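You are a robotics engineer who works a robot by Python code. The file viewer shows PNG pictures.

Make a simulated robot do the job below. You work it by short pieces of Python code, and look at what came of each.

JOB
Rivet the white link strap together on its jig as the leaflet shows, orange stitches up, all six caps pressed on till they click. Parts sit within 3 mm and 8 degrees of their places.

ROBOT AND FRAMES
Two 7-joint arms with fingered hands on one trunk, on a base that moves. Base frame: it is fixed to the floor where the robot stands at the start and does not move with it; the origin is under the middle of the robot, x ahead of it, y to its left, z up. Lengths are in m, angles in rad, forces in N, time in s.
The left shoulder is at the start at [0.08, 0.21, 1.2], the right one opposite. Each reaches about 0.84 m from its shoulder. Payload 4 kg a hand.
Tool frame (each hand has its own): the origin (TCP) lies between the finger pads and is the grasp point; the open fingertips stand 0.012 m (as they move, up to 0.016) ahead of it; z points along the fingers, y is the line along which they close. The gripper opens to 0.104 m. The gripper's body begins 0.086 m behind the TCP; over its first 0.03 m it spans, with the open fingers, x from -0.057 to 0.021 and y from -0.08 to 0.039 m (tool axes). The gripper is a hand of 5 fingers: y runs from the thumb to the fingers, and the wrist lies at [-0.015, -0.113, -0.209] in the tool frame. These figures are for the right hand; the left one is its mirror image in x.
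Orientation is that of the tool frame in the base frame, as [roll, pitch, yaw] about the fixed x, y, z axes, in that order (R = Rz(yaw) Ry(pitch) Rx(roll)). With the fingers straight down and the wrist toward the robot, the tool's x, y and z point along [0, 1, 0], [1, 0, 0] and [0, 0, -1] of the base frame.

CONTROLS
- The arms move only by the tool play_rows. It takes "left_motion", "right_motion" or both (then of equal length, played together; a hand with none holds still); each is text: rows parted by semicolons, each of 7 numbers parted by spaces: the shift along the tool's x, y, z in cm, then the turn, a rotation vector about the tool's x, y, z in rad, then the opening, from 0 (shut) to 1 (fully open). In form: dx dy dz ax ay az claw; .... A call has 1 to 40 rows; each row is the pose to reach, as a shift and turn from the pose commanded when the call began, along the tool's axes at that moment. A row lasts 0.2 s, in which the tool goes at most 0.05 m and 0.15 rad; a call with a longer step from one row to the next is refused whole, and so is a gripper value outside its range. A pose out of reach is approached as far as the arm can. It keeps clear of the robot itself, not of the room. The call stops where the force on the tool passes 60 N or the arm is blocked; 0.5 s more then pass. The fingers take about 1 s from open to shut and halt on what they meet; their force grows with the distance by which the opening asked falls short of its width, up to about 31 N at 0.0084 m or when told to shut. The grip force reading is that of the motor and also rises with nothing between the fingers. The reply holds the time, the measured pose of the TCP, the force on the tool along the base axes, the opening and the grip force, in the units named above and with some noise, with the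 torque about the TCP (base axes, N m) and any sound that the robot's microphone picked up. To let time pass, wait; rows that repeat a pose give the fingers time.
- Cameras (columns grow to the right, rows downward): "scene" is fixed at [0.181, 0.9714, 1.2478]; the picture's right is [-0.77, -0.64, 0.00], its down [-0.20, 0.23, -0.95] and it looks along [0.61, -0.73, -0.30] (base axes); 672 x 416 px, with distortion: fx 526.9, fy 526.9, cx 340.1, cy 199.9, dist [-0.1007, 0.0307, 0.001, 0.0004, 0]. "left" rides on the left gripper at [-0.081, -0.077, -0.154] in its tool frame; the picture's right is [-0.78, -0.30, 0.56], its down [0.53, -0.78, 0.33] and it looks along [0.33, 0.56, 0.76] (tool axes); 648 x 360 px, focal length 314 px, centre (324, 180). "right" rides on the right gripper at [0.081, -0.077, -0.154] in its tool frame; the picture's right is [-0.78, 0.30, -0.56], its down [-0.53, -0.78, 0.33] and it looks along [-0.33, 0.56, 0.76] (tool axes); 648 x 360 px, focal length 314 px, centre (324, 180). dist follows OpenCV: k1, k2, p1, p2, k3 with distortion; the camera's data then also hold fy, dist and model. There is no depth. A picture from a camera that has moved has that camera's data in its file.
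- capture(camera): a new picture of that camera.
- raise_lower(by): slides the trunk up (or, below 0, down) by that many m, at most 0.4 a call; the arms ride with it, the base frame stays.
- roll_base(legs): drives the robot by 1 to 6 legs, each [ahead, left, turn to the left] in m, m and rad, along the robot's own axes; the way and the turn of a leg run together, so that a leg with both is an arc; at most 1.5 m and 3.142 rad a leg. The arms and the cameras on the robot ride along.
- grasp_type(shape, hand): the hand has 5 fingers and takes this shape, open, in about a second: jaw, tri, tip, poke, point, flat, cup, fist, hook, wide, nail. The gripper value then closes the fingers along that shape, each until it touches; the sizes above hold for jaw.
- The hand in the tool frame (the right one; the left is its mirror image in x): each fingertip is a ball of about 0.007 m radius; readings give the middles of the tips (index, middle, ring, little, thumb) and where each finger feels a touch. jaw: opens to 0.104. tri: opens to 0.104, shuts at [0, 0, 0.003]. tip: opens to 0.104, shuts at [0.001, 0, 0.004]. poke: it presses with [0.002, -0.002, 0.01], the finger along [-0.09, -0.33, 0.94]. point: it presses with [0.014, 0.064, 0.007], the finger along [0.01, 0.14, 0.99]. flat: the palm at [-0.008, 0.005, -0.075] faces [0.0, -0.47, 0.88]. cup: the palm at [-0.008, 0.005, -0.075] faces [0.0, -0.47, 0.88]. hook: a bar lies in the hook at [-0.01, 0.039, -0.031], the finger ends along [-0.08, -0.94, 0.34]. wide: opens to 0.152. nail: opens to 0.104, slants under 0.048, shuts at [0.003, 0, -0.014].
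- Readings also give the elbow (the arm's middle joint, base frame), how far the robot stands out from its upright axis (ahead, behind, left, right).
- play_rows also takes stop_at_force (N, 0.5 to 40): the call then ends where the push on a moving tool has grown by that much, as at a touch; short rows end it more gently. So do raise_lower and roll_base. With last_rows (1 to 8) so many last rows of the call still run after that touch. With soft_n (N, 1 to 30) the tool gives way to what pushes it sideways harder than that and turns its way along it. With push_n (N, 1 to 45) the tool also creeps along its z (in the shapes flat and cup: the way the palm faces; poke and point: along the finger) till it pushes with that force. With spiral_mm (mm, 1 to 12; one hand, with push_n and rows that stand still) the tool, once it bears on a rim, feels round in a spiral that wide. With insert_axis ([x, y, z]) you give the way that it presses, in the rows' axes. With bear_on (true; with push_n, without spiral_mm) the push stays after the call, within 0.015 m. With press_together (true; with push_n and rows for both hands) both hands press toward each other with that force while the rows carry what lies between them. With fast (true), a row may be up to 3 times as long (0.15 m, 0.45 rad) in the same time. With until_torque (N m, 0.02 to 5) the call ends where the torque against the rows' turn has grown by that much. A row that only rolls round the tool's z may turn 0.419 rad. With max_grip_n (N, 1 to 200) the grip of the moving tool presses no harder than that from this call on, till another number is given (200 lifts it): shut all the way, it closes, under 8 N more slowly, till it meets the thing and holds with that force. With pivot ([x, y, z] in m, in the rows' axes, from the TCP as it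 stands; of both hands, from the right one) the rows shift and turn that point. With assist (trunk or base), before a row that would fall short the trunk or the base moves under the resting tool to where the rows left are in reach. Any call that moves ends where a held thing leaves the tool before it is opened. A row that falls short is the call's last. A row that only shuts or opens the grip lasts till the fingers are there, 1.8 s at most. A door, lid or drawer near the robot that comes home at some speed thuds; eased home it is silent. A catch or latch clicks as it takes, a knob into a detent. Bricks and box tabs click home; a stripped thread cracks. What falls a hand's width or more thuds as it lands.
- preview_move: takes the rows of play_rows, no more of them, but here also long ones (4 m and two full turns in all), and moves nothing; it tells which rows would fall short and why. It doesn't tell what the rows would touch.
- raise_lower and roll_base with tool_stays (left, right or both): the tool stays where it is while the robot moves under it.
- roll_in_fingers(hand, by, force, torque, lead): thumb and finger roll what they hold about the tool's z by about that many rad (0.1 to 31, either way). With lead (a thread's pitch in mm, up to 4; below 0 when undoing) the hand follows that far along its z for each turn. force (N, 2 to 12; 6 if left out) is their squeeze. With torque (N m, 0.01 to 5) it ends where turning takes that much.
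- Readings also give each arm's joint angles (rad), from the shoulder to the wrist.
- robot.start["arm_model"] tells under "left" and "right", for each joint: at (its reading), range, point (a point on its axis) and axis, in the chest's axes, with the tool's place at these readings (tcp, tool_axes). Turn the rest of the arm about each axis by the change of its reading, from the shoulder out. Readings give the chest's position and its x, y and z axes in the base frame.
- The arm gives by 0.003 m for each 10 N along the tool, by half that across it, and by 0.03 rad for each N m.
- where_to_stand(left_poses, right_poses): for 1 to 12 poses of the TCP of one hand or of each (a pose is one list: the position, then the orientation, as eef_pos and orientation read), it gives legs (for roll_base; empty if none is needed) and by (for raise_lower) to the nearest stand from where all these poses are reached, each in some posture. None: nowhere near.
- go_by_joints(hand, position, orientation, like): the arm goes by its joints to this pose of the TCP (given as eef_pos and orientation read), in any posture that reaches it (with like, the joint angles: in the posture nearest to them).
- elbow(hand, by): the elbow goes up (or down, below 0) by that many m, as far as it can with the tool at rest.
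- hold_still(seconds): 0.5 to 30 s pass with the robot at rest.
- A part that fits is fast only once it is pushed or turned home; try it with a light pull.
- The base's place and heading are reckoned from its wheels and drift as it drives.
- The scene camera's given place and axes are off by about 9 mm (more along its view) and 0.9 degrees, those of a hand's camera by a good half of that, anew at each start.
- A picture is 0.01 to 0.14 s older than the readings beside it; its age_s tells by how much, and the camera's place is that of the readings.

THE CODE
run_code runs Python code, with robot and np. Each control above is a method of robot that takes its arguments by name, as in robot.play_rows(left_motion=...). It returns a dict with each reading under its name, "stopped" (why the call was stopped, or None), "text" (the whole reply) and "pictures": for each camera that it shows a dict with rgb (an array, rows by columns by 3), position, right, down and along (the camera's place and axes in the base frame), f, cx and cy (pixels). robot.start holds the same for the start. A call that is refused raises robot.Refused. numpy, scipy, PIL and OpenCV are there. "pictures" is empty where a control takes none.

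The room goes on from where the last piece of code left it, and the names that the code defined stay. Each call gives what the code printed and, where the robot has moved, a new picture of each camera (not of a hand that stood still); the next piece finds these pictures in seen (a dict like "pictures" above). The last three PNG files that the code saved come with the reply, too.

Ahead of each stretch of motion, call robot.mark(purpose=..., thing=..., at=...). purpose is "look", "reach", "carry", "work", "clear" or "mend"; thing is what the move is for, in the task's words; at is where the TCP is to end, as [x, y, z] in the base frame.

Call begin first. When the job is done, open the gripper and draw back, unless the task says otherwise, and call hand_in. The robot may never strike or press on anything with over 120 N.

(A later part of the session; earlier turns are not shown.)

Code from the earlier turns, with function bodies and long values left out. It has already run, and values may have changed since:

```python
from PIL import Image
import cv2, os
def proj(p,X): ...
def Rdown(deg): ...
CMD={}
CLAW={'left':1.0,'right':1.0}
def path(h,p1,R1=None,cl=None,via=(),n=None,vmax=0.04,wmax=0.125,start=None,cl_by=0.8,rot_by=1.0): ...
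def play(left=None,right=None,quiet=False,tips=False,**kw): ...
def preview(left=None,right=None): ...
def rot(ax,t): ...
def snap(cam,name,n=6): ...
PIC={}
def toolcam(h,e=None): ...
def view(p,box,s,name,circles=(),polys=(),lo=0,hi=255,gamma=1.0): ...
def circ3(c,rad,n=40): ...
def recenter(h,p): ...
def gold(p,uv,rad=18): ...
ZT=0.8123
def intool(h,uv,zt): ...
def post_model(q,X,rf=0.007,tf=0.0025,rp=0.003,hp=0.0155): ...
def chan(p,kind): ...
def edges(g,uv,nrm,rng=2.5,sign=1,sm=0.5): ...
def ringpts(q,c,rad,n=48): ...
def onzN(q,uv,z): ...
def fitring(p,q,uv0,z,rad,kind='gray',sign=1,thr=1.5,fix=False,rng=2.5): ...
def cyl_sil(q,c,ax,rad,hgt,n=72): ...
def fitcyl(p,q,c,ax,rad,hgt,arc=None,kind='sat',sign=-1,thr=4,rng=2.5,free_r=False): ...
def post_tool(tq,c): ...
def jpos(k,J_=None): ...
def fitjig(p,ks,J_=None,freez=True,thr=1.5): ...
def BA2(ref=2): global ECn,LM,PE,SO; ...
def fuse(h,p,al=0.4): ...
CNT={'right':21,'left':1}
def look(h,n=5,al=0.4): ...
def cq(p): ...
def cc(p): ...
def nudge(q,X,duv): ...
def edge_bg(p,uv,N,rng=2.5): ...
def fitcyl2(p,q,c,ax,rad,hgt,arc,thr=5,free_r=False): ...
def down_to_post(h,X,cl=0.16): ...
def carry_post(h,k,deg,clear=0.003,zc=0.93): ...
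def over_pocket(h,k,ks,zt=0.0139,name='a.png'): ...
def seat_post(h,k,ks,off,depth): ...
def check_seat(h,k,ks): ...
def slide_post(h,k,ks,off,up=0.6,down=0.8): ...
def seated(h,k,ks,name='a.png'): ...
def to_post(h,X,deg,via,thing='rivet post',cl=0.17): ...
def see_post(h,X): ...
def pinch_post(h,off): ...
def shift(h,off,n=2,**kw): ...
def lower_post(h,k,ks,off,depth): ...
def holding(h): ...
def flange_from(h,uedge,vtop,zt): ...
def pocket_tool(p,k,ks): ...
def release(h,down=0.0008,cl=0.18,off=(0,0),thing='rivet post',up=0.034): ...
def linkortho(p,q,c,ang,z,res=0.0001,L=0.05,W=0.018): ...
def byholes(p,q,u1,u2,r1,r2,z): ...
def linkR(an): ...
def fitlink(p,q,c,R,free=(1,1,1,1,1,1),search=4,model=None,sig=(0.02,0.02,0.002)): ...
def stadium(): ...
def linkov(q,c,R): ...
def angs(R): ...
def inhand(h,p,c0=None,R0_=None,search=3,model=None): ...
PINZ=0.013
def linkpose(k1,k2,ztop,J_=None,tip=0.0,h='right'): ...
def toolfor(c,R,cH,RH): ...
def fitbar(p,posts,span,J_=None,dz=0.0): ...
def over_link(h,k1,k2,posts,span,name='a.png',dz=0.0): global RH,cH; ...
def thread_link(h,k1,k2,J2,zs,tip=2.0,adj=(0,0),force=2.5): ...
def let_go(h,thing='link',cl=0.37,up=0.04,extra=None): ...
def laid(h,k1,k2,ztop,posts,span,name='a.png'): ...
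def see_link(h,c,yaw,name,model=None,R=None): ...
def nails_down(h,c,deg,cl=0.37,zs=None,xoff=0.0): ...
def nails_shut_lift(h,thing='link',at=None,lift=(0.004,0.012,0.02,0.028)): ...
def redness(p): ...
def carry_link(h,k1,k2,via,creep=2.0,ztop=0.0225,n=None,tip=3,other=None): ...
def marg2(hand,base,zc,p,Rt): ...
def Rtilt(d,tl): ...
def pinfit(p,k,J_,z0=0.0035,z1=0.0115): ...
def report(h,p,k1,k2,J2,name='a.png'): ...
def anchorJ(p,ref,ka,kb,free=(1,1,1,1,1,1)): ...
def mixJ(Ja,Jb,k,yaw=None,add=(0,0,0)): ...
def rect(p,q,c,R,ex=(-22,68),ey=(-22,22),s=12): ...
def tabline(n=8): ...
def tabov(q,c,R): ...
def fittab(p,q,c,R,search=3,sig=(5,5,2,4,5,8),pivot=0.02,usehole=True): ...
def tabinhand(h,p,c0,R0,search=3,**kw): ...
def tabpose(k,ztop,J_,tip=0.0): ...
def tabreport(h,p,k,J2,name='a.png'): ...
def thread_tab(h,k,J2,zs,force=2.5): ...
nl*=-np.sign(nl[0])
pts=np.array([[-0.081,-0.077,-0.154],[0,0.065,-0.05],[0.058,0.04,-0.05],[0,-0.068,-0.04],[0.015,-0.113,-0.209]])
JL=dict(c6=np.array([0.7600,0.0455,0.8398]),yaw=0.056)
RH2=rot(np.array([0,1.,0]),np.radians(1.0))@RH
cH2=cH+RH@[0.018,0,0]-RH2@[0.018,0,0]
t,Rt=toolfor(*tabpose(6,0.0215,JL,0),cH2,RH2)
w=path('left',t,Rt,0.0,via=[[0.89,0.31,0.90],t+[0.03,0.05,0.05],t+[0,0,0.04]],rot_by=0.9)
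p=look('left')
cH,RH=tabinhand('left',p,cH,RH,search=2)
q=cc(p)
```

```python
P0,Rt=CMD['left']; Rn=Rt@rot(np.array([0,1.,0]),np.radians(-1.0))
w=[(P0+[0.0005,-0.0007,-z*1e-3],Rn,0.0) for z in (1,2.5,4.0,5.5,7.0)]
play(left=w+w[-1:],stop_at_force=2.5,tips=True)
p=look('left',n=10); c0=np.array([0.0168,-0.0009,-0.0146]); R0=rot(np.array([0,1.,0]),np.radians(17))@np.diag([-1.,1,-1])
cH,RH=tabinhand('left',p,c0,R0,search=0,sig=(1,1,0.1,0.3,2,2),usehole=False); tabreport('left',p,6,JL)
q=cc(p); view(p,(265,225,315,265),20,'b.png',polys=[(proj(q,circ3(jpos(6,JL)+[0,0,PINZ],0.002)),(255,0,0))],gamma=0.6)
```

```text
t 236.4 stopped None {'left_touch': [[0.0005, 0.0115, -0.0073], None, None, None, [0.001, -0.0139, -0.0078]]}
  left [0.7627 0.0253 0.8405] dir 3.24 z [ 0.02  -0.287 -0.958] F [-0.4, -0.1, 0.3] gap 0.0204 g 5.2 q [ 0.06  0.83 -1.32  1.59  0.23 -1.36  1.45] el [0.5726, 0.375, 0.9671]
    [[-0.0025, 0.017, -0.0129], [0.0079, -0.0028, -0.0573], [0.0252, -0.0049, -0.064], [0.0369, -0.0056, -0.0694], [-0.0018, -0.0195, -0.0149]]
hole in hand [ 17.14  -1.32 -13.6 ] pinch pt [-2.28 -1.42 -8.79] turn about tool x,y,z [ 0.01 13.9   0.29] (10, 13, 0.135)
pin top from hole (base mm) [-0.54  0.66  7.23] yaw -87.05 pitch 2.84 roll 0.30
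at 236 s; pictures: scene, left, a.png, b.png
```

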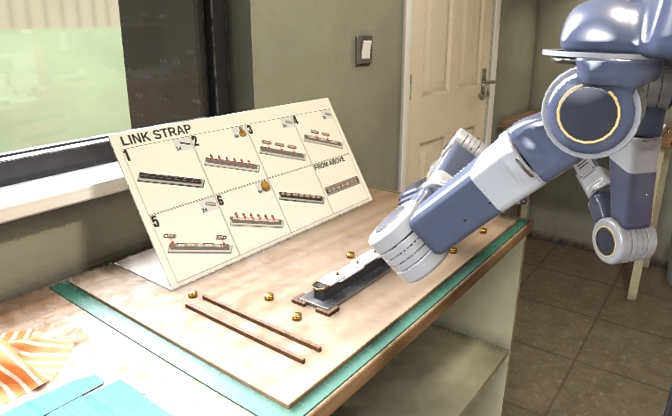

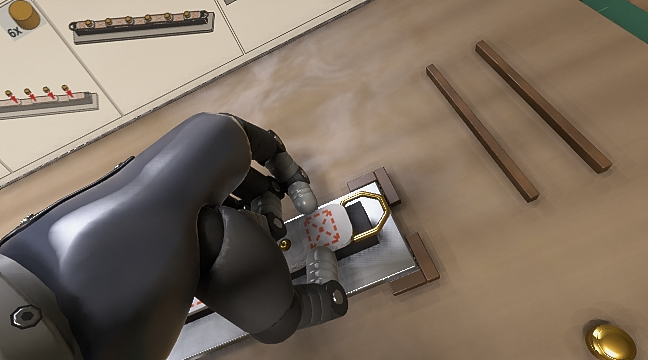

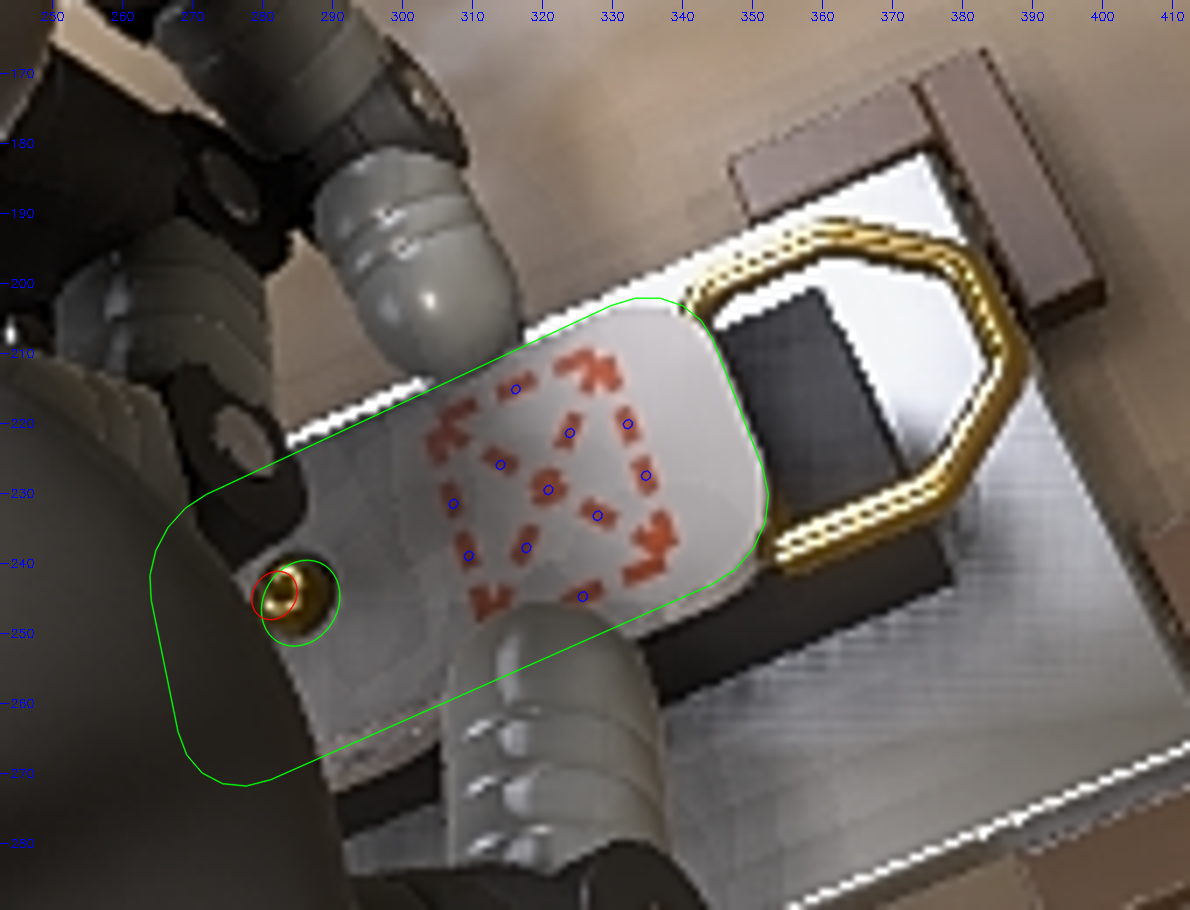

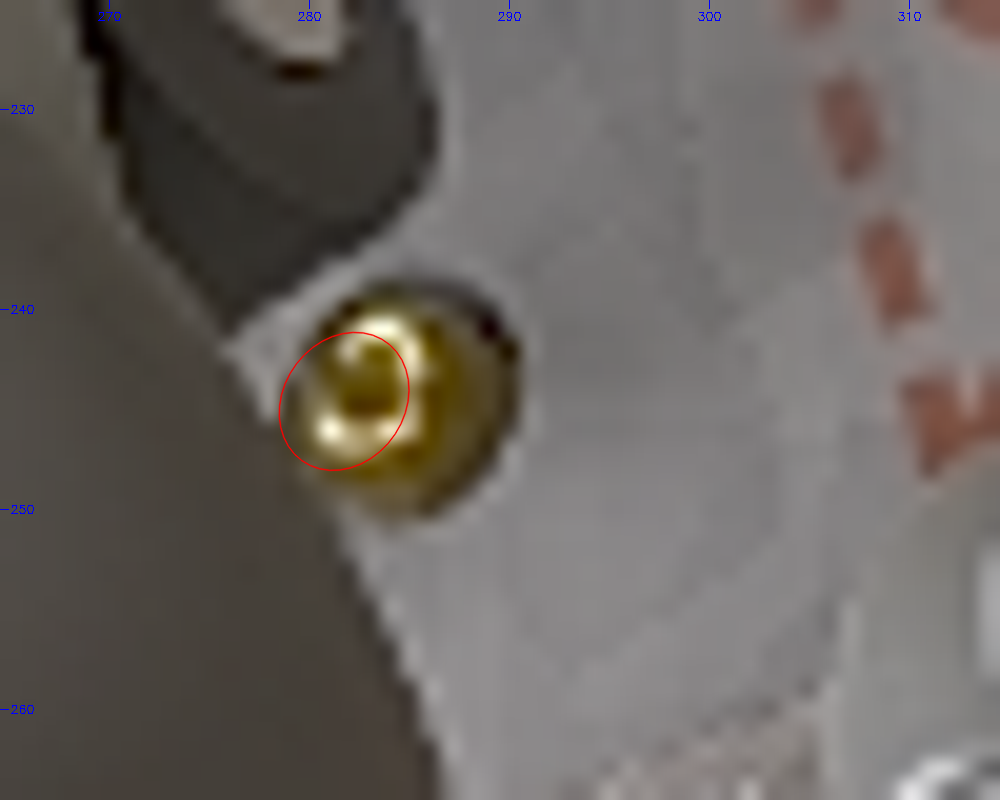

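```python
P0,Rt=CMD['left']
w=[(P0+[-0.0002,0,-z*1e-3],Rt,0.0) for z in (1.3,2.5,3.4)]
play(left=w+w[-1:],stop_at_force=2.5,tips=True)
let_go('left')
p=look('left',n=8); q=cc(p); c,R=tabpose(6,0.0065,JL); o=fittab(p,q,c,R); print('tab off (mm)',((o[0]-c)*1000).round(1),angs(o[1]),o[2:]); uv=proj(q,c)[0]
view(p,(uv[0]-70,uv[1]-80,uv[0]+110,uv[1]+60),6,'a.png',gamma=0.8)
pL6=p
```

```text
t 237.4 stopped None {'left_touch': [[0.0005, 0.0116, -0.0083], None, None, None, [0.0006, -0.0142, -0.0083]]}
  left [0.7627 0.0244 0.8366] dir 3.31 z [ 0.022 -0.288 -0.957] F [0.5, 0.1, 3.0] gap 0.0204 g 5.3 q [ 0.07  0.82 -1.33  1.59  0.22 -1.36  1.45] el [0.5722, 0.3791, 0.9641]
    [[-0.0025, 0.017, -0.0129], [0.0079, -0.0028, -0.0573], [0.0252, -0.0049, -0.064], [0.0369, -0.0056, -0.0694], [-0.0018, -0.0195, -0.0149]]
t 239.7 stopped None {}
  left [0.7626 0.0233 0.8793] dir 3.28 z [-0.005 -0.002 -1.   ] F [-1.3, 0.5, 0.0] gap 0.0383 g 0.0 q [-0.16  1.04 -1.26  1.46  0.35 -1.68  1.37] el [0.6182, 0.3229, 1.0132]
tab off (mm) [ 1.2  2.8 -0.4] yaw -87.18 pitch -0.25 roll 0.57 (11, 40, 0.048)
at 240 s; pictures: scene, left, a.png
```

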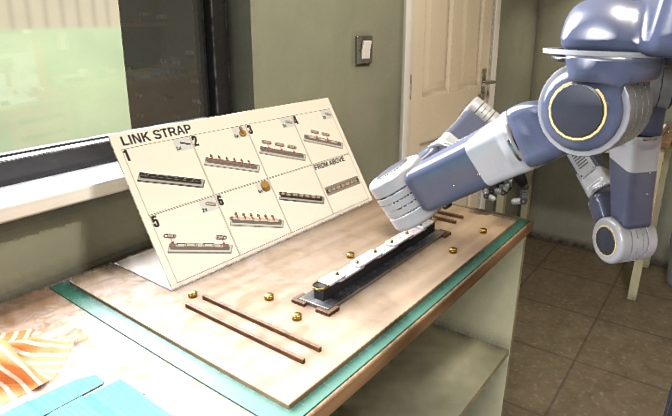

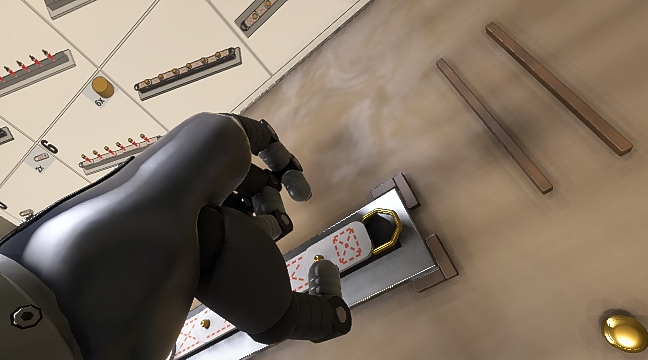

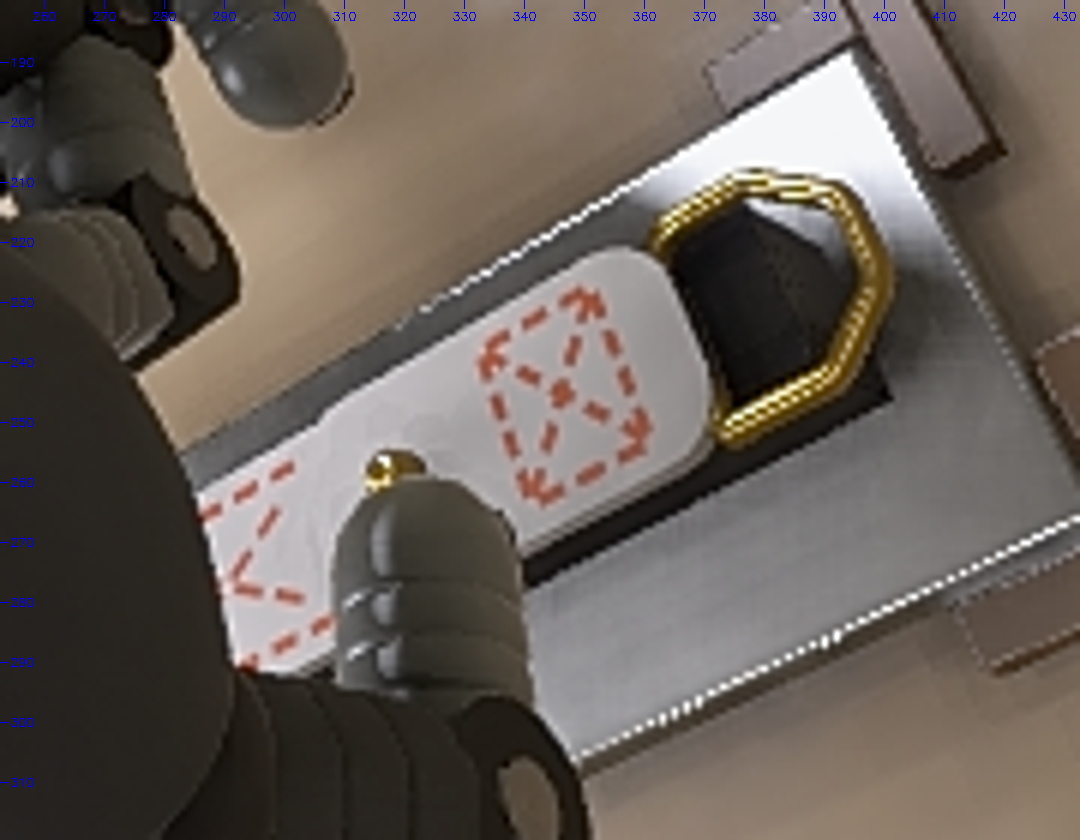

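```python
CAPS={'L1':(0.7365,0.4536),'L2':(0.820,0.439),'L3':(0.927,0.520),'M':(0.823,0.212),'R1':(0.675,0.056),'R2':(0.676,-0.088)}
names=[n for n in PIC if n[0] in 'LR' and n[1:].isdigit()]
names=[n for n in names if int(n[1:])>CNT['left' if n[0]=='L' else 'right']-17]
tiles=[];info=[]
for k,c in CAPS.items():
    for n in names:
        pp=PIC[n]
        if 'cmd' not in pp: continue
        q=cc(pp); X=np.array([c[0],c[1],ZT+0.004]); d=X-q['position']
        if d@q['along']<0.05: continue
        uv=proj(q,X)[0]
        if not(22<uv[0]<626 and 20<uv[1]<340): continue
        sub=np.asarray(pp['rgb'])[int(uv[1])-5:int(uv[1])+6,int(uv[0])-5:int(uv[0])+6].reshape(-1,3).mean(0)
        if sub[2]>0.62*sub[0]: continue
        info.append((k,n,round(np.linalg.norm(d),3),round(np.degrees(np.arcsin(-d[2]/np.linalg.norm(d))))))
print(info)
def upview(pp,X,half=0.016,n=240):
    q=cc(pp); d=X-q['position']; d/=np.linalg.norm(d); rt=np.cross(d,[0,0,1]); rt/=np.linalg.norm(rt); up=np.cross(rt,d)
    a=np.linspace(-half,half,n); A,B=np.meshgrid(a,-a); P_=X+A.reshape(-1,1)*rt+B.reshape(-1,1)*up; uv=proj(q,P_).reshape(n,n,2).astype(np.float32)
    return np.clip(cv2.remap(np.asarray(pp['rgb'],np.float32),uv[...,0],uv[...,1],cv2.INTER_CUBIC),0,255).astype(np.uint8).copy()
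sel=[]
for k in CAPS:
    I=sorted([i for i in info if i[0]==k],key=lambda i:i[3]); sel+=[I[j] for j in sorted(set(np.linspace(0,len(I)-1,3).astype(int)))] if I else []
for k,n,dd,el in sel:
    im=upview(PIC[n],np.array([*CAPS[k],ZT+0.004])); cv2.putText(im,'%s %s %.2f %d'%(k,n,dd,el),(3,14),0,0.5,(0,0,255),1); tiles.append(im)
while len(tiles)%5: tiles.append(np.zeros_like(tiles[0]))
Image.fromarray(np.vstack([np.hstack(tiles[i:i+5]) for i in range(0,len(tiles),5)])).save('a.png')
```

```text
[('L1', 'L25', np.float64(0.285), 42), ('L2', 'L29', np.float64(0.205), 68), ('L2', 'R70', np.float64(0.286), 49), ('L2', 'L30', np.float64(0.206), 68), ('L2', 'L31', np.float64(0.185), 66), ('L2', 'L33', np.float64(0.285), 44), ('M', 'R63', np.float64(0.269), 52), ('M', 'R70', np.float64(0.295), 47), ('M', 'L34', np.float64(0.258), 46), ('R2', 'R78', np.float64(0.234), 65), ('R2', 'L38', np.float64(0.216), 72), ('R2', 'L39', np.float64(0.213), 70), ('R2', 'L40', np.float64(0.208), 69)]
at 240 s; pictures: a.png
```

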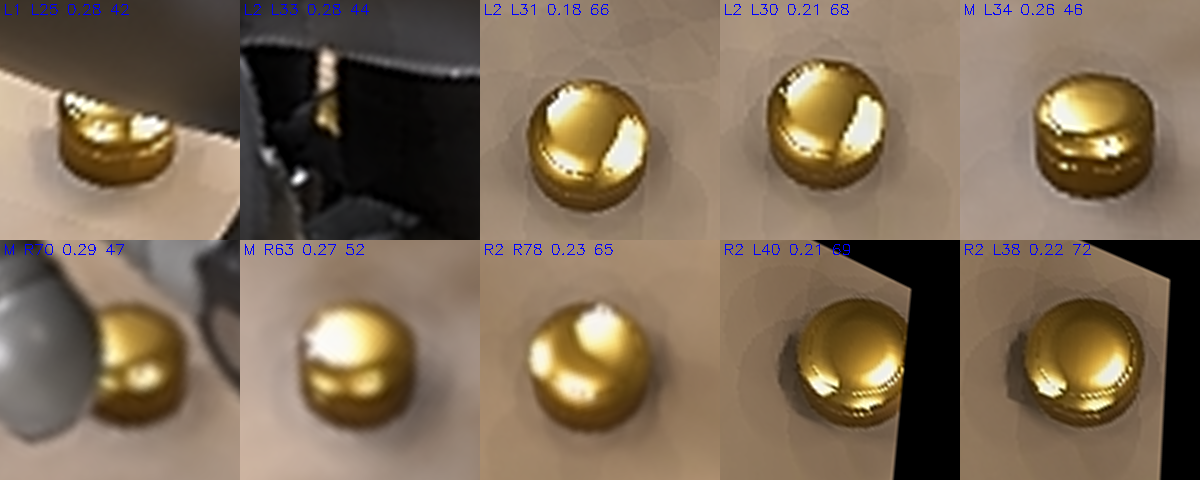

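```python
tiles=[]
for n,k in (('L34','M'),('L32','M'),('L35','M'),('L36','L3'),('L37','L3'),('L37','L1')):
    pp=PIC[n]; q=cc(pp); X=np.array([*CAPS[k],ZT]); 
    try:
        o=fitcyl(pp,q,X,[0,0,1],0.008,0.0075,rng=6); o=fitcyl(pp,q,o[0],[0,0,1],0.008,0.0075,rng=2); X=o[0]
    except Exception as e: print(e)
    d=X-q['position']; el=np.degrees(np.arcsin(-d[2]/np.linalg.norm(d))); print(n,k,X,o[1:4],round(el,1),np.linalg.norm(d))
    im=upview(pp,X+[0,0,0.004],0.0125,400)
    for y in range(-10,11,2): cv2.line(im,(0,int(200-y*16)),(10,int(200-y*16)),(0,0,255),1); cv2.line(im,(int(200+y*16),390),(int(200+y*16),400),(0,0,255),1)
    cv2.putText(im,'%s %s %d'%(k,n,el),(15,14),0,0.5,(0,0,255),1); tiles.append(im)
Image.fromarray(np.vstack([np.hstack(tiles[:3]),np.hstack(tiles[3:])])).save('a.png')
s=snap('scene','S_b',12); view(s,(180,280,320,330),8,'b.png')
view(pL6,(60,40,270,180),6,'c.png')
```

```text
L34 M [0.8199 0.2116 0.8123] (0.008, 72, 0.11315153388438545) 47.1 0.259477036041399
L32 M [0.8203 0.2111 0.8123] (0.008, 72, 0.1854421221901435) 48.8 0.2692129149451775
L35 M [0.8205 0.2108 0.8123] (0.008, 72, 0.24417410425883662) 53.7 0.27272376165354373
L36 L3 [0.9255 0.5194 0.8123] (0.008, 71, 0.20143744007960626) 38.6 0.312266550126159
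L37 L3 [0.9268 0.5174 0.8123] (0.008, 71, 0.20209294630877897) 37.7 0.3043357286628199
L37 L1 [0.7369 0.4531 0.8123] (0.008, 22, 0.19480204871662418) 31.2 0.3589125844410367
at 240 s; pictures: a.png, b.png, c.png
```

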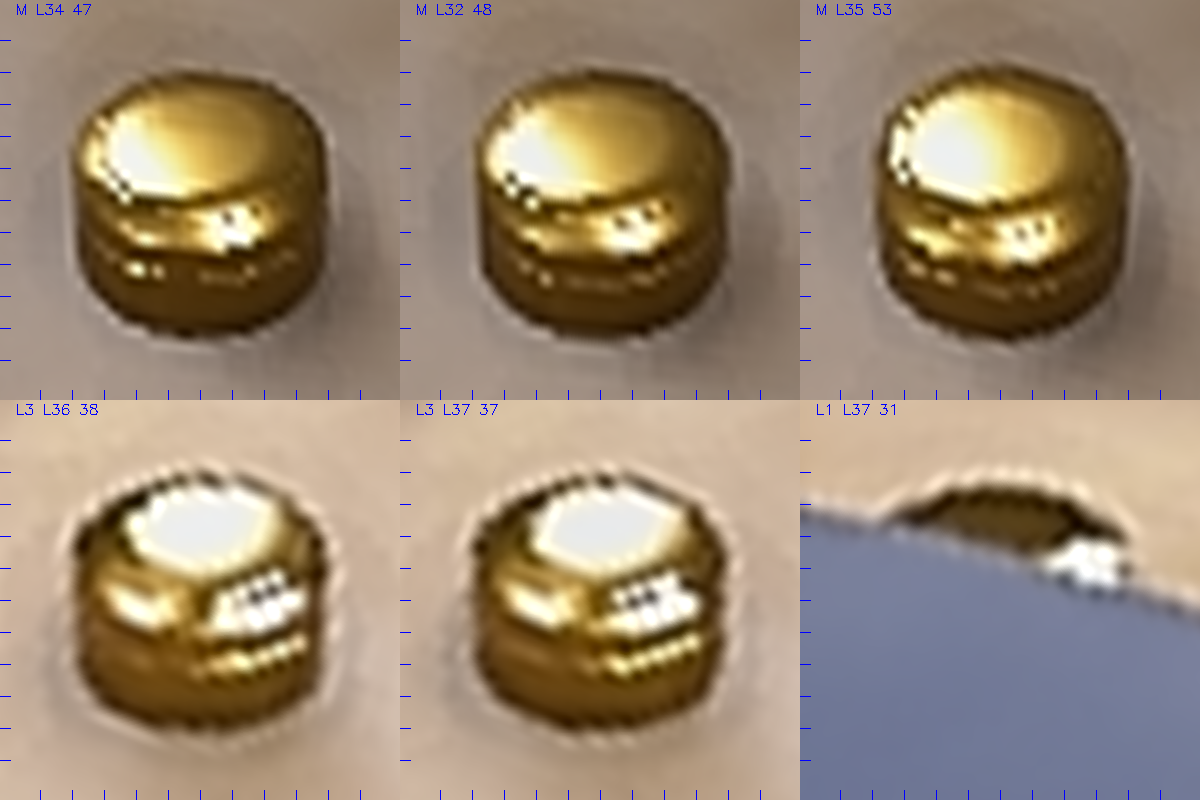

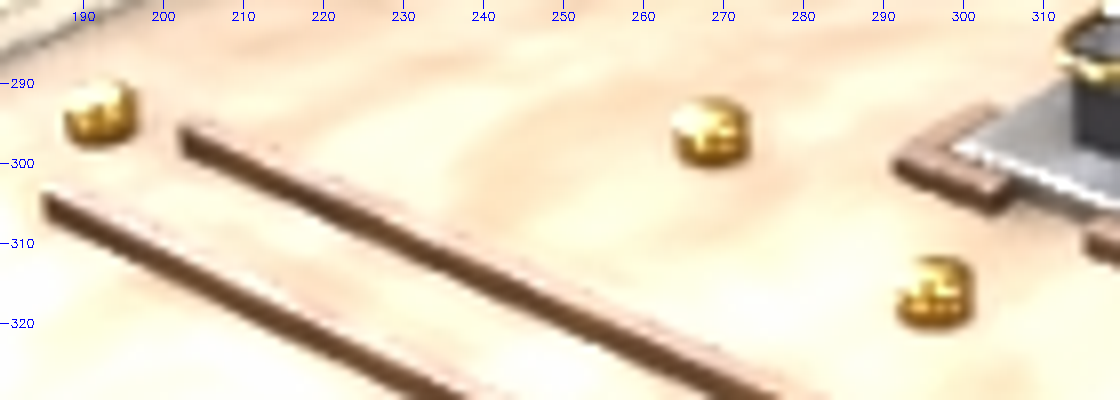

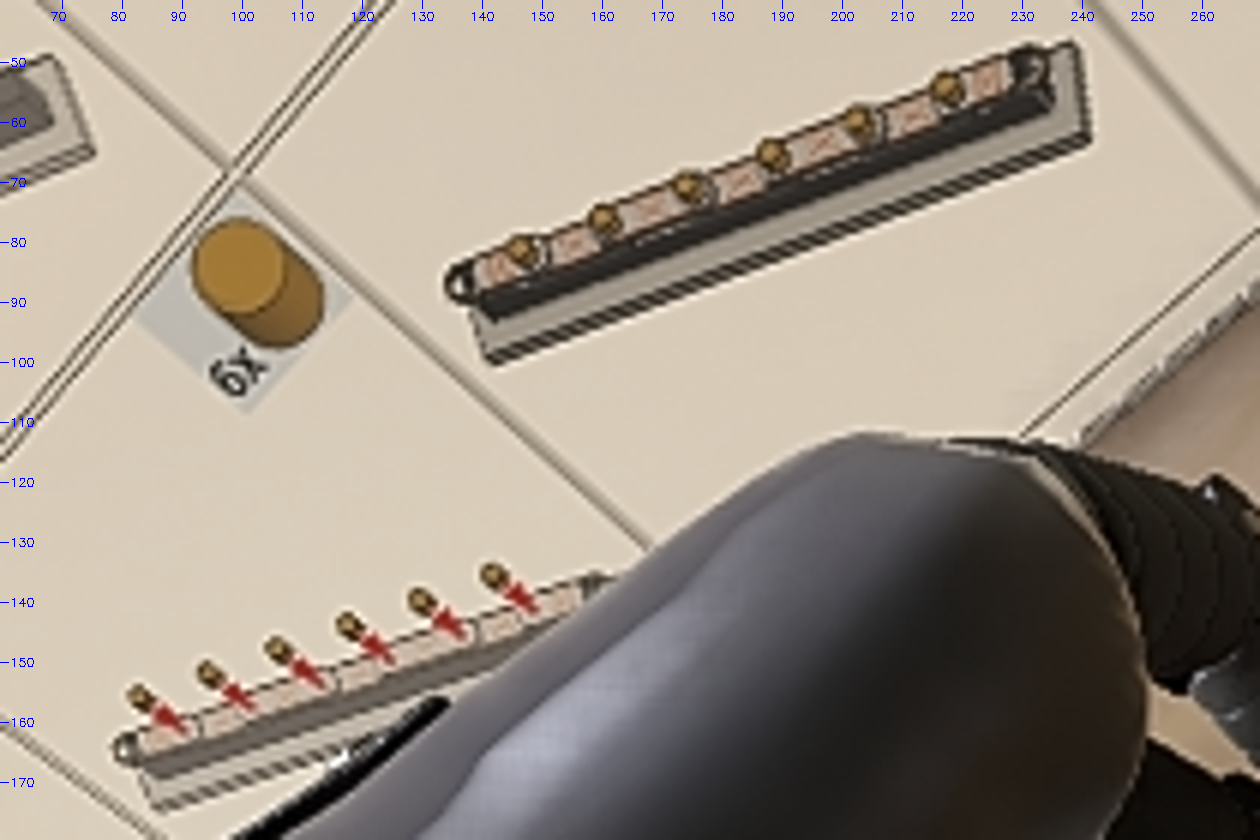

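```python
CX={'left':-0.0028,'right':0.0028}; CY=-0.0012
def see_cap(h,c,name=None,p=None,zs=ZT):
    p=p or look(h); q=cc(p); o=fitcyl(p,q,[c[0],c[1],zs],[0,0,1],0.008,0.0075,rng=6); o=fitcyl(p,q,o[0],[0,0,1],0.008,0.0075,rng=2); o2=fitcyl2(p,q,o[0],[0,0,1],0.008,0.0075,(0,359)); print(h,'cap',o[0],o[2:4],o2[0],o2[2:4])
    c=(o[0]+o2[0])/2; uv=proj(q,c)[0]
    if name: s_=cyl_sil(q,c,[0,0,1],0.008,0.0075)[0]; view(p,(uv[0]-60,uv[1]-50,uv[0]+60,uv[1]+40),8,name,polys=[(np.vstack([s_,s_[:1]]),(0,255,0))],gamma=0.8)
    return c,p
def over(h,c,deg,z):
    Rt=Rdown(deg); return np.array([c[0],c[1],z])-Rt@np.array([CX[h],CY,0]),Rt
cR2,_=see_cap('right',CAPS['R2']); cM=np.array([0.8205,0.2112,ZT])
tl_,Rl=over('left',cM,-55,0.843); tr_,Rr=over('right',cR2,10,0.843)
wl=path('left',tl_,Rl,0.27,via=[[0.79,0.12,0.90],tl_+[0,0,0.05]])
wr=path('right',tr_,Rr,0.27,via=[[0.68,-0.15,0.865]],n=len(wl)-4); wr=[(CMD['right'][0],CMD['right'][1],CLAW['right'])]*4+wr
print(len(wl),preview(left=wl,right=wr))
robot.mark(purpose='reach',thing='caps for posts 4 and 6',at=[0.8205,0.211,0.806])
play(left=wl+wl[-1:],right=wr,tips=True)
cM,pM=see_cap('left',cM,'a.png'); cR2,pR2=see_cap('right',cR2,'b.png')
```

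```text
right cap [ 0.6751 -0.0858  0.8123] (69, 0.18924921096866154) [ 0.6749 -0.086   0.8123] (70, 0.10555953435364676)
11 every row is in reach
left fingertips at the last pose, as now bent (base frame): [[0.836, 0.19, 0.856], [0.827, 0.221, 0.89], [0.839, 0.233, 0.898], [0.848, 0.24, 0.904], [0.807, 0.234, 0.857]]
right fingertips at the last pose, as now bent (base frame): [[0.702, -0.083, 0.856], [0.675, -0.097, 0.89], [0.674, -0.114, 0.898], [0.675, -0.125, 0.905], [0.651, -0.092, 0.858]]
t 243.0 stopped None {}
  left [0.8225 0.211  0.8436] dir -54.99 z [-0.002 -0.004 -1.   ] F [-0.1, 0.3, 0.3] gap 0.0282 g 0.1 q [ 0.64  1.01 -1.35  1.45  1.2  -1.07 -0.35] el [0.5404, 0.5087, 1.0086]
    [[-0.002, 0.0206, -0.0133], [0.0095, -0.0044, -0.0471], [0.0249, -0.0062, -0.0553], [0.0374, -0.008, -0.0607], [-0.0015, -0.0225, -0.0142]]
  right [ 0.6758 -0.0874  0.841 ] dir 9.64 z [ 0.003  0.005 -1.   ] F [-0.5, 0.3, -0.4] gap 0.0295 g 0.0 q [ 1.06 -0.22 -0.73  2.27  0.16 -1.53 -0.46] el [0.3363, -0.0308, 0.881]
    [[0.0022, 0.0226, -0.0146], [-0.009, -0.0033, -0.0473], [-0.0254, -0.0073, -0.0562], [-0.036, -0.0081, -0.0624], [0.002, -0.0217, -0.0147]]
left cap [0.8198 0.2107 0.8123] (72, 0.2740252669763926) [0.8198 0.2106 0.8123] (71, 0.18735236108733266)
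right cap [ 0.6742 -0.0881  0.8123] (64, 0.310804578743872) [ 0.674  -0.088   0.8123] (67, 0.1049269778223173)
at 243 s; pictures: scene, right, left, a.png, b.png
```

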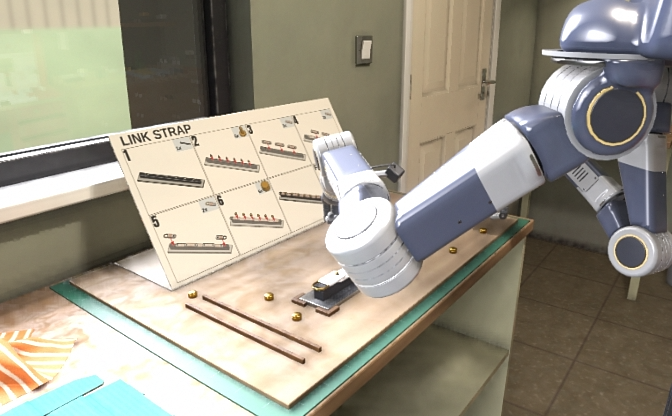

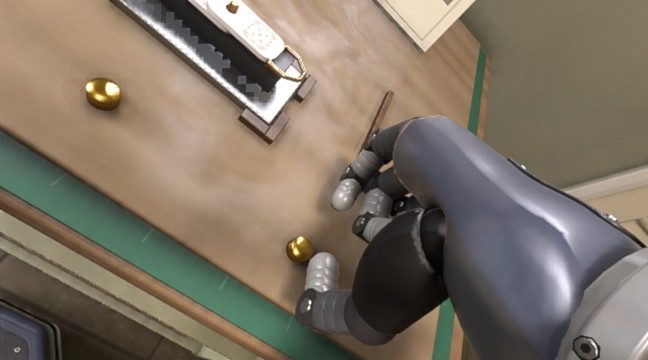

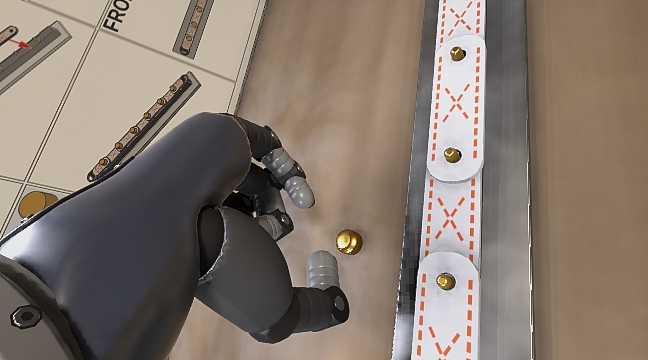

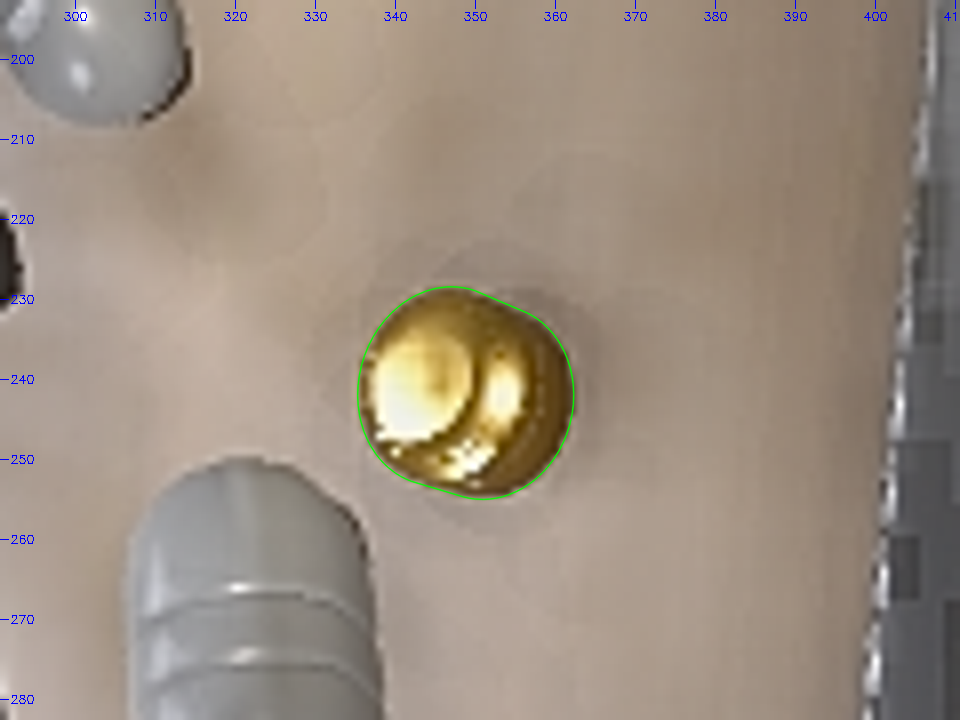

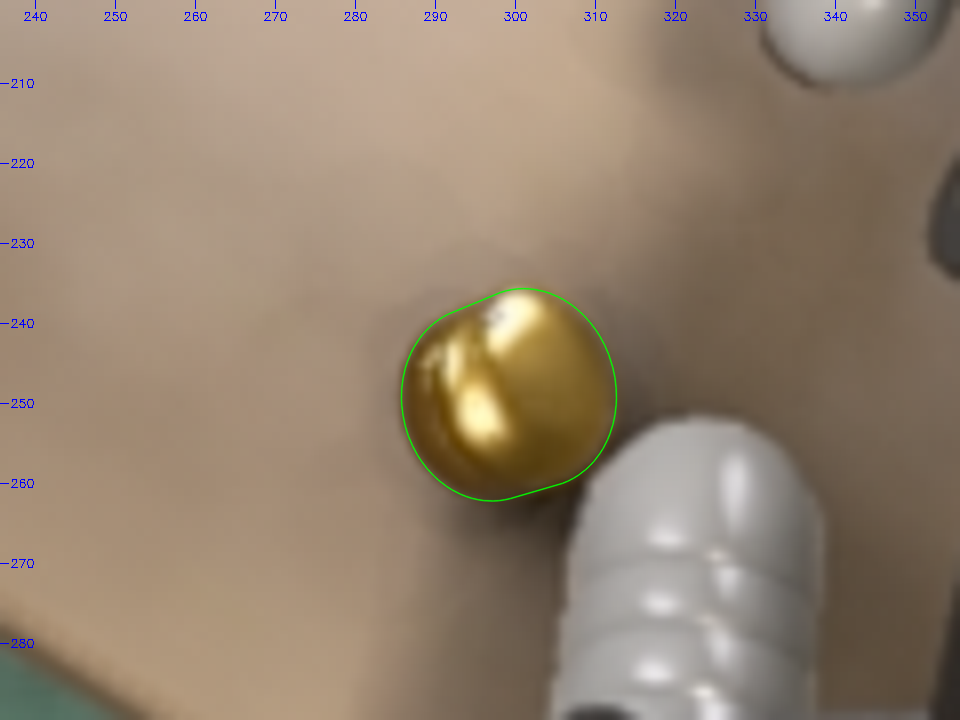

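```python
def survey(p,links,pins,J_):
    """links' poses and pins' places in one picture"""
    q=cc(p); S={}
    for k1,k2 in links:
        c,R=linkpose(k1,k2,0.0033 if k1%2 else 0.0066,J_); o=fitlink(p,q,c,R,search=3); S[(k1,k2)]=(o[0],o[1]); print('link',k1,k2,o[0],angs(o[1]),o[2:])
    for k in pins:
        near=[(kk,v) for kk,v in S.items() if isinstance(kk,tuple) and k in kk]
        top=sorted(near,key=lambda t:t[0][0]%2)[0]; kk,(c,R)=top; hl=c+R@[0.03 if k==kk[0] else -0.03,0,0]; zb=hl[2]-(0.0033 if kk[0]%2 else 0.0066)
        b=np.array([hl[0],hl[1],zb]); z0,z1=0.0068,0.0112
        o=fitcyl(p,q,b+[0,0,z0],[0,0,1],0.003,z1-z0,rng=2.5); o2=fitcyl2(p,q,o[0],[0,0,1],0.003,z1-z0,(0,359)); S[k]=(o[0]+o2[0])/2-[0,0,z0]
        print('pin',k,S[k],'from hole',((o[0]-hl)*1000)[:2].round(2),((o2[0]-hl)*1000)[:2].round(2))
    return S
SM=survey(pM,[(4,5),(3,4),(2,3)],[3,4,5],JL); q=cc(pM)
view(pM,(400,30,510,310),4,'a.png',polys=[(proj(q,circ3(SM[k]+[0,0,PINZ],0.0018)),(255,0,0)) for k in (3,4,5)]+[(proj(q,circ3(SM[k]+[0,0,0.0066],0.003)),(0,255,0)) for k in (3,4,5)])
def cap_inhand(h,p,c0=None,name=None):
    tq=toolcam(h); F=np.diag([1.,-1,-1]); q2=dict(tq)
    for k in ('position','right','down','along'): q2[k]=F@tq[k]
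    c0=np.array([CX[h],CY,-0.0072]) if c0 is None else np.array(c0)
    o=fitcyl(p,q2,F@c0,[0,0,1],0.008,0.0075,rng=4); o=fitcyl(p,q2,o[0],[0,0,1],0.008,0.0075,rng=2); o2=fitcyl2(p,q2,o[0],[0,0,1],0.008,0.0075,(0,359))
    c=F@(o[0]+o2[0])/2; print('cap in tool mm',(F@o[0]*1000).round(2),(F@o2[0]*1000).round(2),o[2:4],o2[2:4])
    if name:
        s_=cyl_sil(q2,F@c,[0,0,1],0.008,0.0075)[0]; uv=s_.mean(0); view(p,(uv[0]-55,uv[1]-42,uv[0]+55,uv[1]+42),10,name,polys=[(np.vstack([s_,s_[:1]]),(0,255,0))],gamma=0.8)
    return c
def cap_down(h,c,deg,other=None):
    t,Rt=over(h,c,deg,ZT-0.0072+0.003); P0=CMD[h][0]; w=path(h,t,Rt,0.27,via=[[t[0],t[1],P0[2]-0.012]],n=4)
    kw={h:w+w[-1:]}; kw.update(other or {}); return play(**kw)
cap_down('left',cM,-55)
p=look('left'); zc=(CMD['left'][0][2]-ZT); c_=cap_inhand('left',p,[CX['left'],CY,zc],'b.png')
```

```text
link 4 5 [0.7544 0.1338 0.8452] yaw 92.99 pitch -0.19 roll -0.04 (30, 0.03251987178366278)
link 3 4 [0.752  0.1946 0.8418] yaw 93.19 pitch -0.40 roll 0.27 (26, 0.14063456670328378)
link 2 3 [0.7478 0.2537 0.8463] yaw 93.41 pitch 0.62 roll 0.88 (15, 0.037288362167060995)
pin 3 [0.7491 0.2243 0.8394] from hole [-0.42  0.47] [-0.56  0.63]
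pin 4 [0.7529 0.1645 0.8385] from hole [-0.11  0.87] [0.27 0.67]
pin 5 [0.7562 0.1049 0.8387] from hole [0.15 1.04] [0.37 1.07]
t 244.2 stopped None {}
  left [0.8236 0.2134 0.8075] dir -55.05 z [ 0.003 -0.001 -1.   ] F [0.3, -0.8, 0.1] gap 0.0282 g 0.0 q [ 0.64  0.94 -1.38  1.4   1.16 -1.01 -0.41] el [0.5364, 0.5027, 0.9935]
cap in tool mm [-3.08 -1.31 -4.51] [-3.17 -1.34 -4.51] (72, 0.2677367383232818) (71, 0.18747801895471844)
at 244 s; pictures: scene, left, a.png, b.png
```

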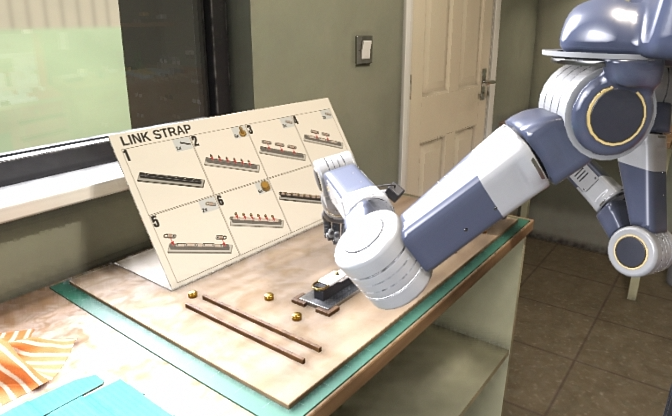

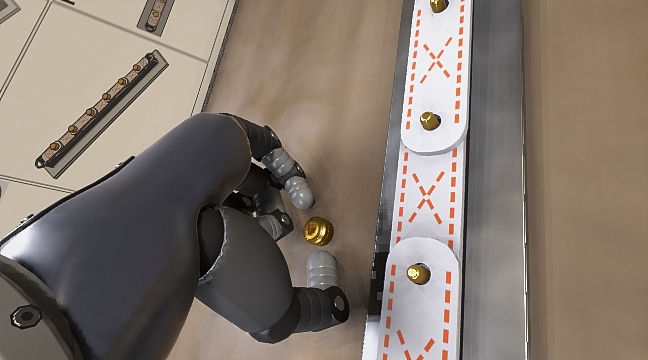

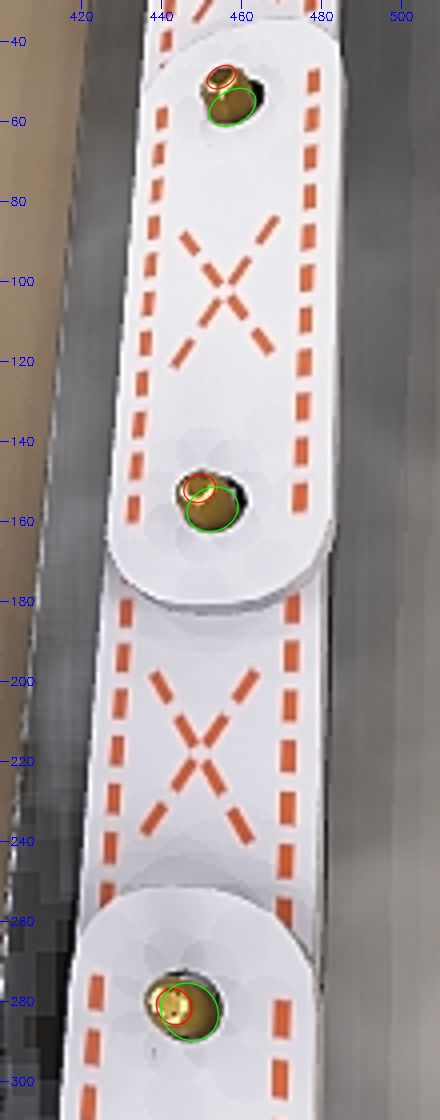

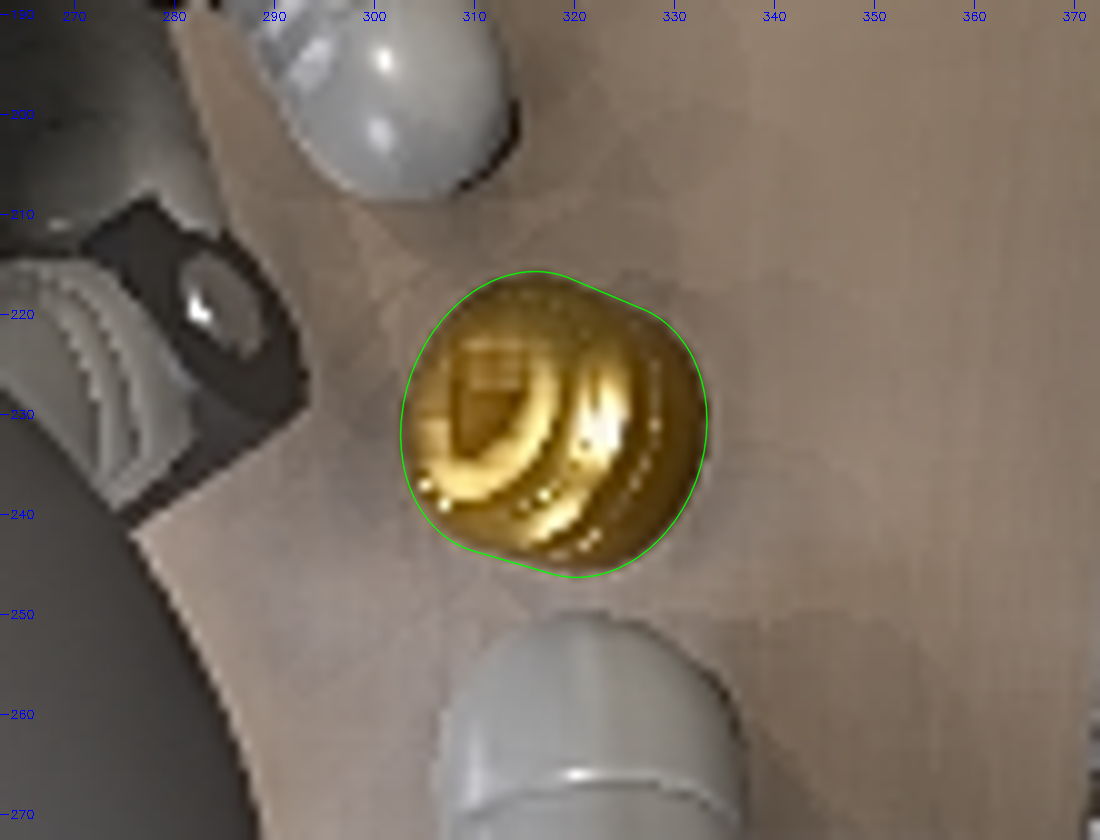

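```python
def cap_take(h,thing,at,corr=(0,0),lift=(0.004,0.012,0.02,0.028)):
    P0,Rt=CMD[h]; t=P0+Rt@np.array([corr[0],corr[1],0.001])
    play(**{h:[(t,Rt,0.27)]*5},push_n=3)
    P0,Rt=CMD[h]; r=play(**{h:[(P0,Rt,0.0)]*3},push_n=3,max_grip_n=5,tips=True)
    if not holding(h) or r[h+'_finger_gap']<0.009: print('NOT HELD'); return False
    robot.mark(purpose='carry',thing=thing,at=[float(v) for v in at]); P0,Rt=CMD[h]
    if lift: play(**{h:[(P0+[0,0,z],Rt,0.0) for z in lift]},tips=True)
    return holding(h)
pM2=p
ok=cap_take('left','cap for post 4',jpos(4)+[0,0,0.002])
p=look('left'); cC=cap_inhand('left',p,None,'a.png')
```

```text
t 245.5 stopped None {'left_touch': [[-0.0061, 0.0174, -0.0071], None, None, None, [-0.001, -0.0217, -0.0069]]}
  left [0.8242 0.2113 0.8045] dir -55.05 z [ 0.005 -0.002 -1.   ] F [1.2, 0.5, 2.6] gap 0.0291 g 0.0 q [ 0.64  0.94 -1.39  1.39  1.16 -1.   -0.41] el [0.5364, 0.4958, 0.9926]
t 246.6 stopped None {'left_touch': [[-0.0056, 0.0085, -0.0092], None, None, None, [-0.0018, -0.011, -0.0131]]}
  left [0.8239 0.2111 0.8048] dir -55.05 z [ 0.004 -0.003 -1.   ] F [-0.3, 0.7, 3.1] gap 0.0136 g 4.8 q [ 0.64  0.94 -1.38  1.39  1.16 -1.   -0.41] el [0.5364, 0.4958, 0.9926]
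    [[-0.0039, 0.0128, -0.0143], [0.0095, -0.0044, -0.0471], [0.0249, -0.0062, -0.0553], [0.0374, -0.008, -0.0607], [-0.0016, -0.0161, -0.0152]]
t 247.9 stopped None {'left_touch': [[-0.0024, 0.0078, -0.0137], None, None, None, [-0.0019, -0.0084, -0.0155]]}
  left [0.8233 0.2137 0.8343] dir -55.05 z [ 0.005 -0.002 -1.   ] F [-0.1, -0.2, 0.4] gap 0.0122 g 3.2 q [ 0.64  0.98 -1.35  1.44  1.17 -1.06 -0.37] el [0.5403, 0.5025, 1.0013]
    [[-0.0036, 0.013, -0.0145], [0.009, -0.0042, -0.0542], [0.0255, -0.0055, -0.0612], [0.0356, -0.0075, -0.067], [-0.0031, -0.0141, -0.0164]]
cap in tool mm [-2.29 -1.09 -7.2 ] [-2.37 -0.9  -7.2 ] (55, 0.28102150942434173) (59, 0.19903204341822253)
at 248 s; pictures: scene, left, a.png
```

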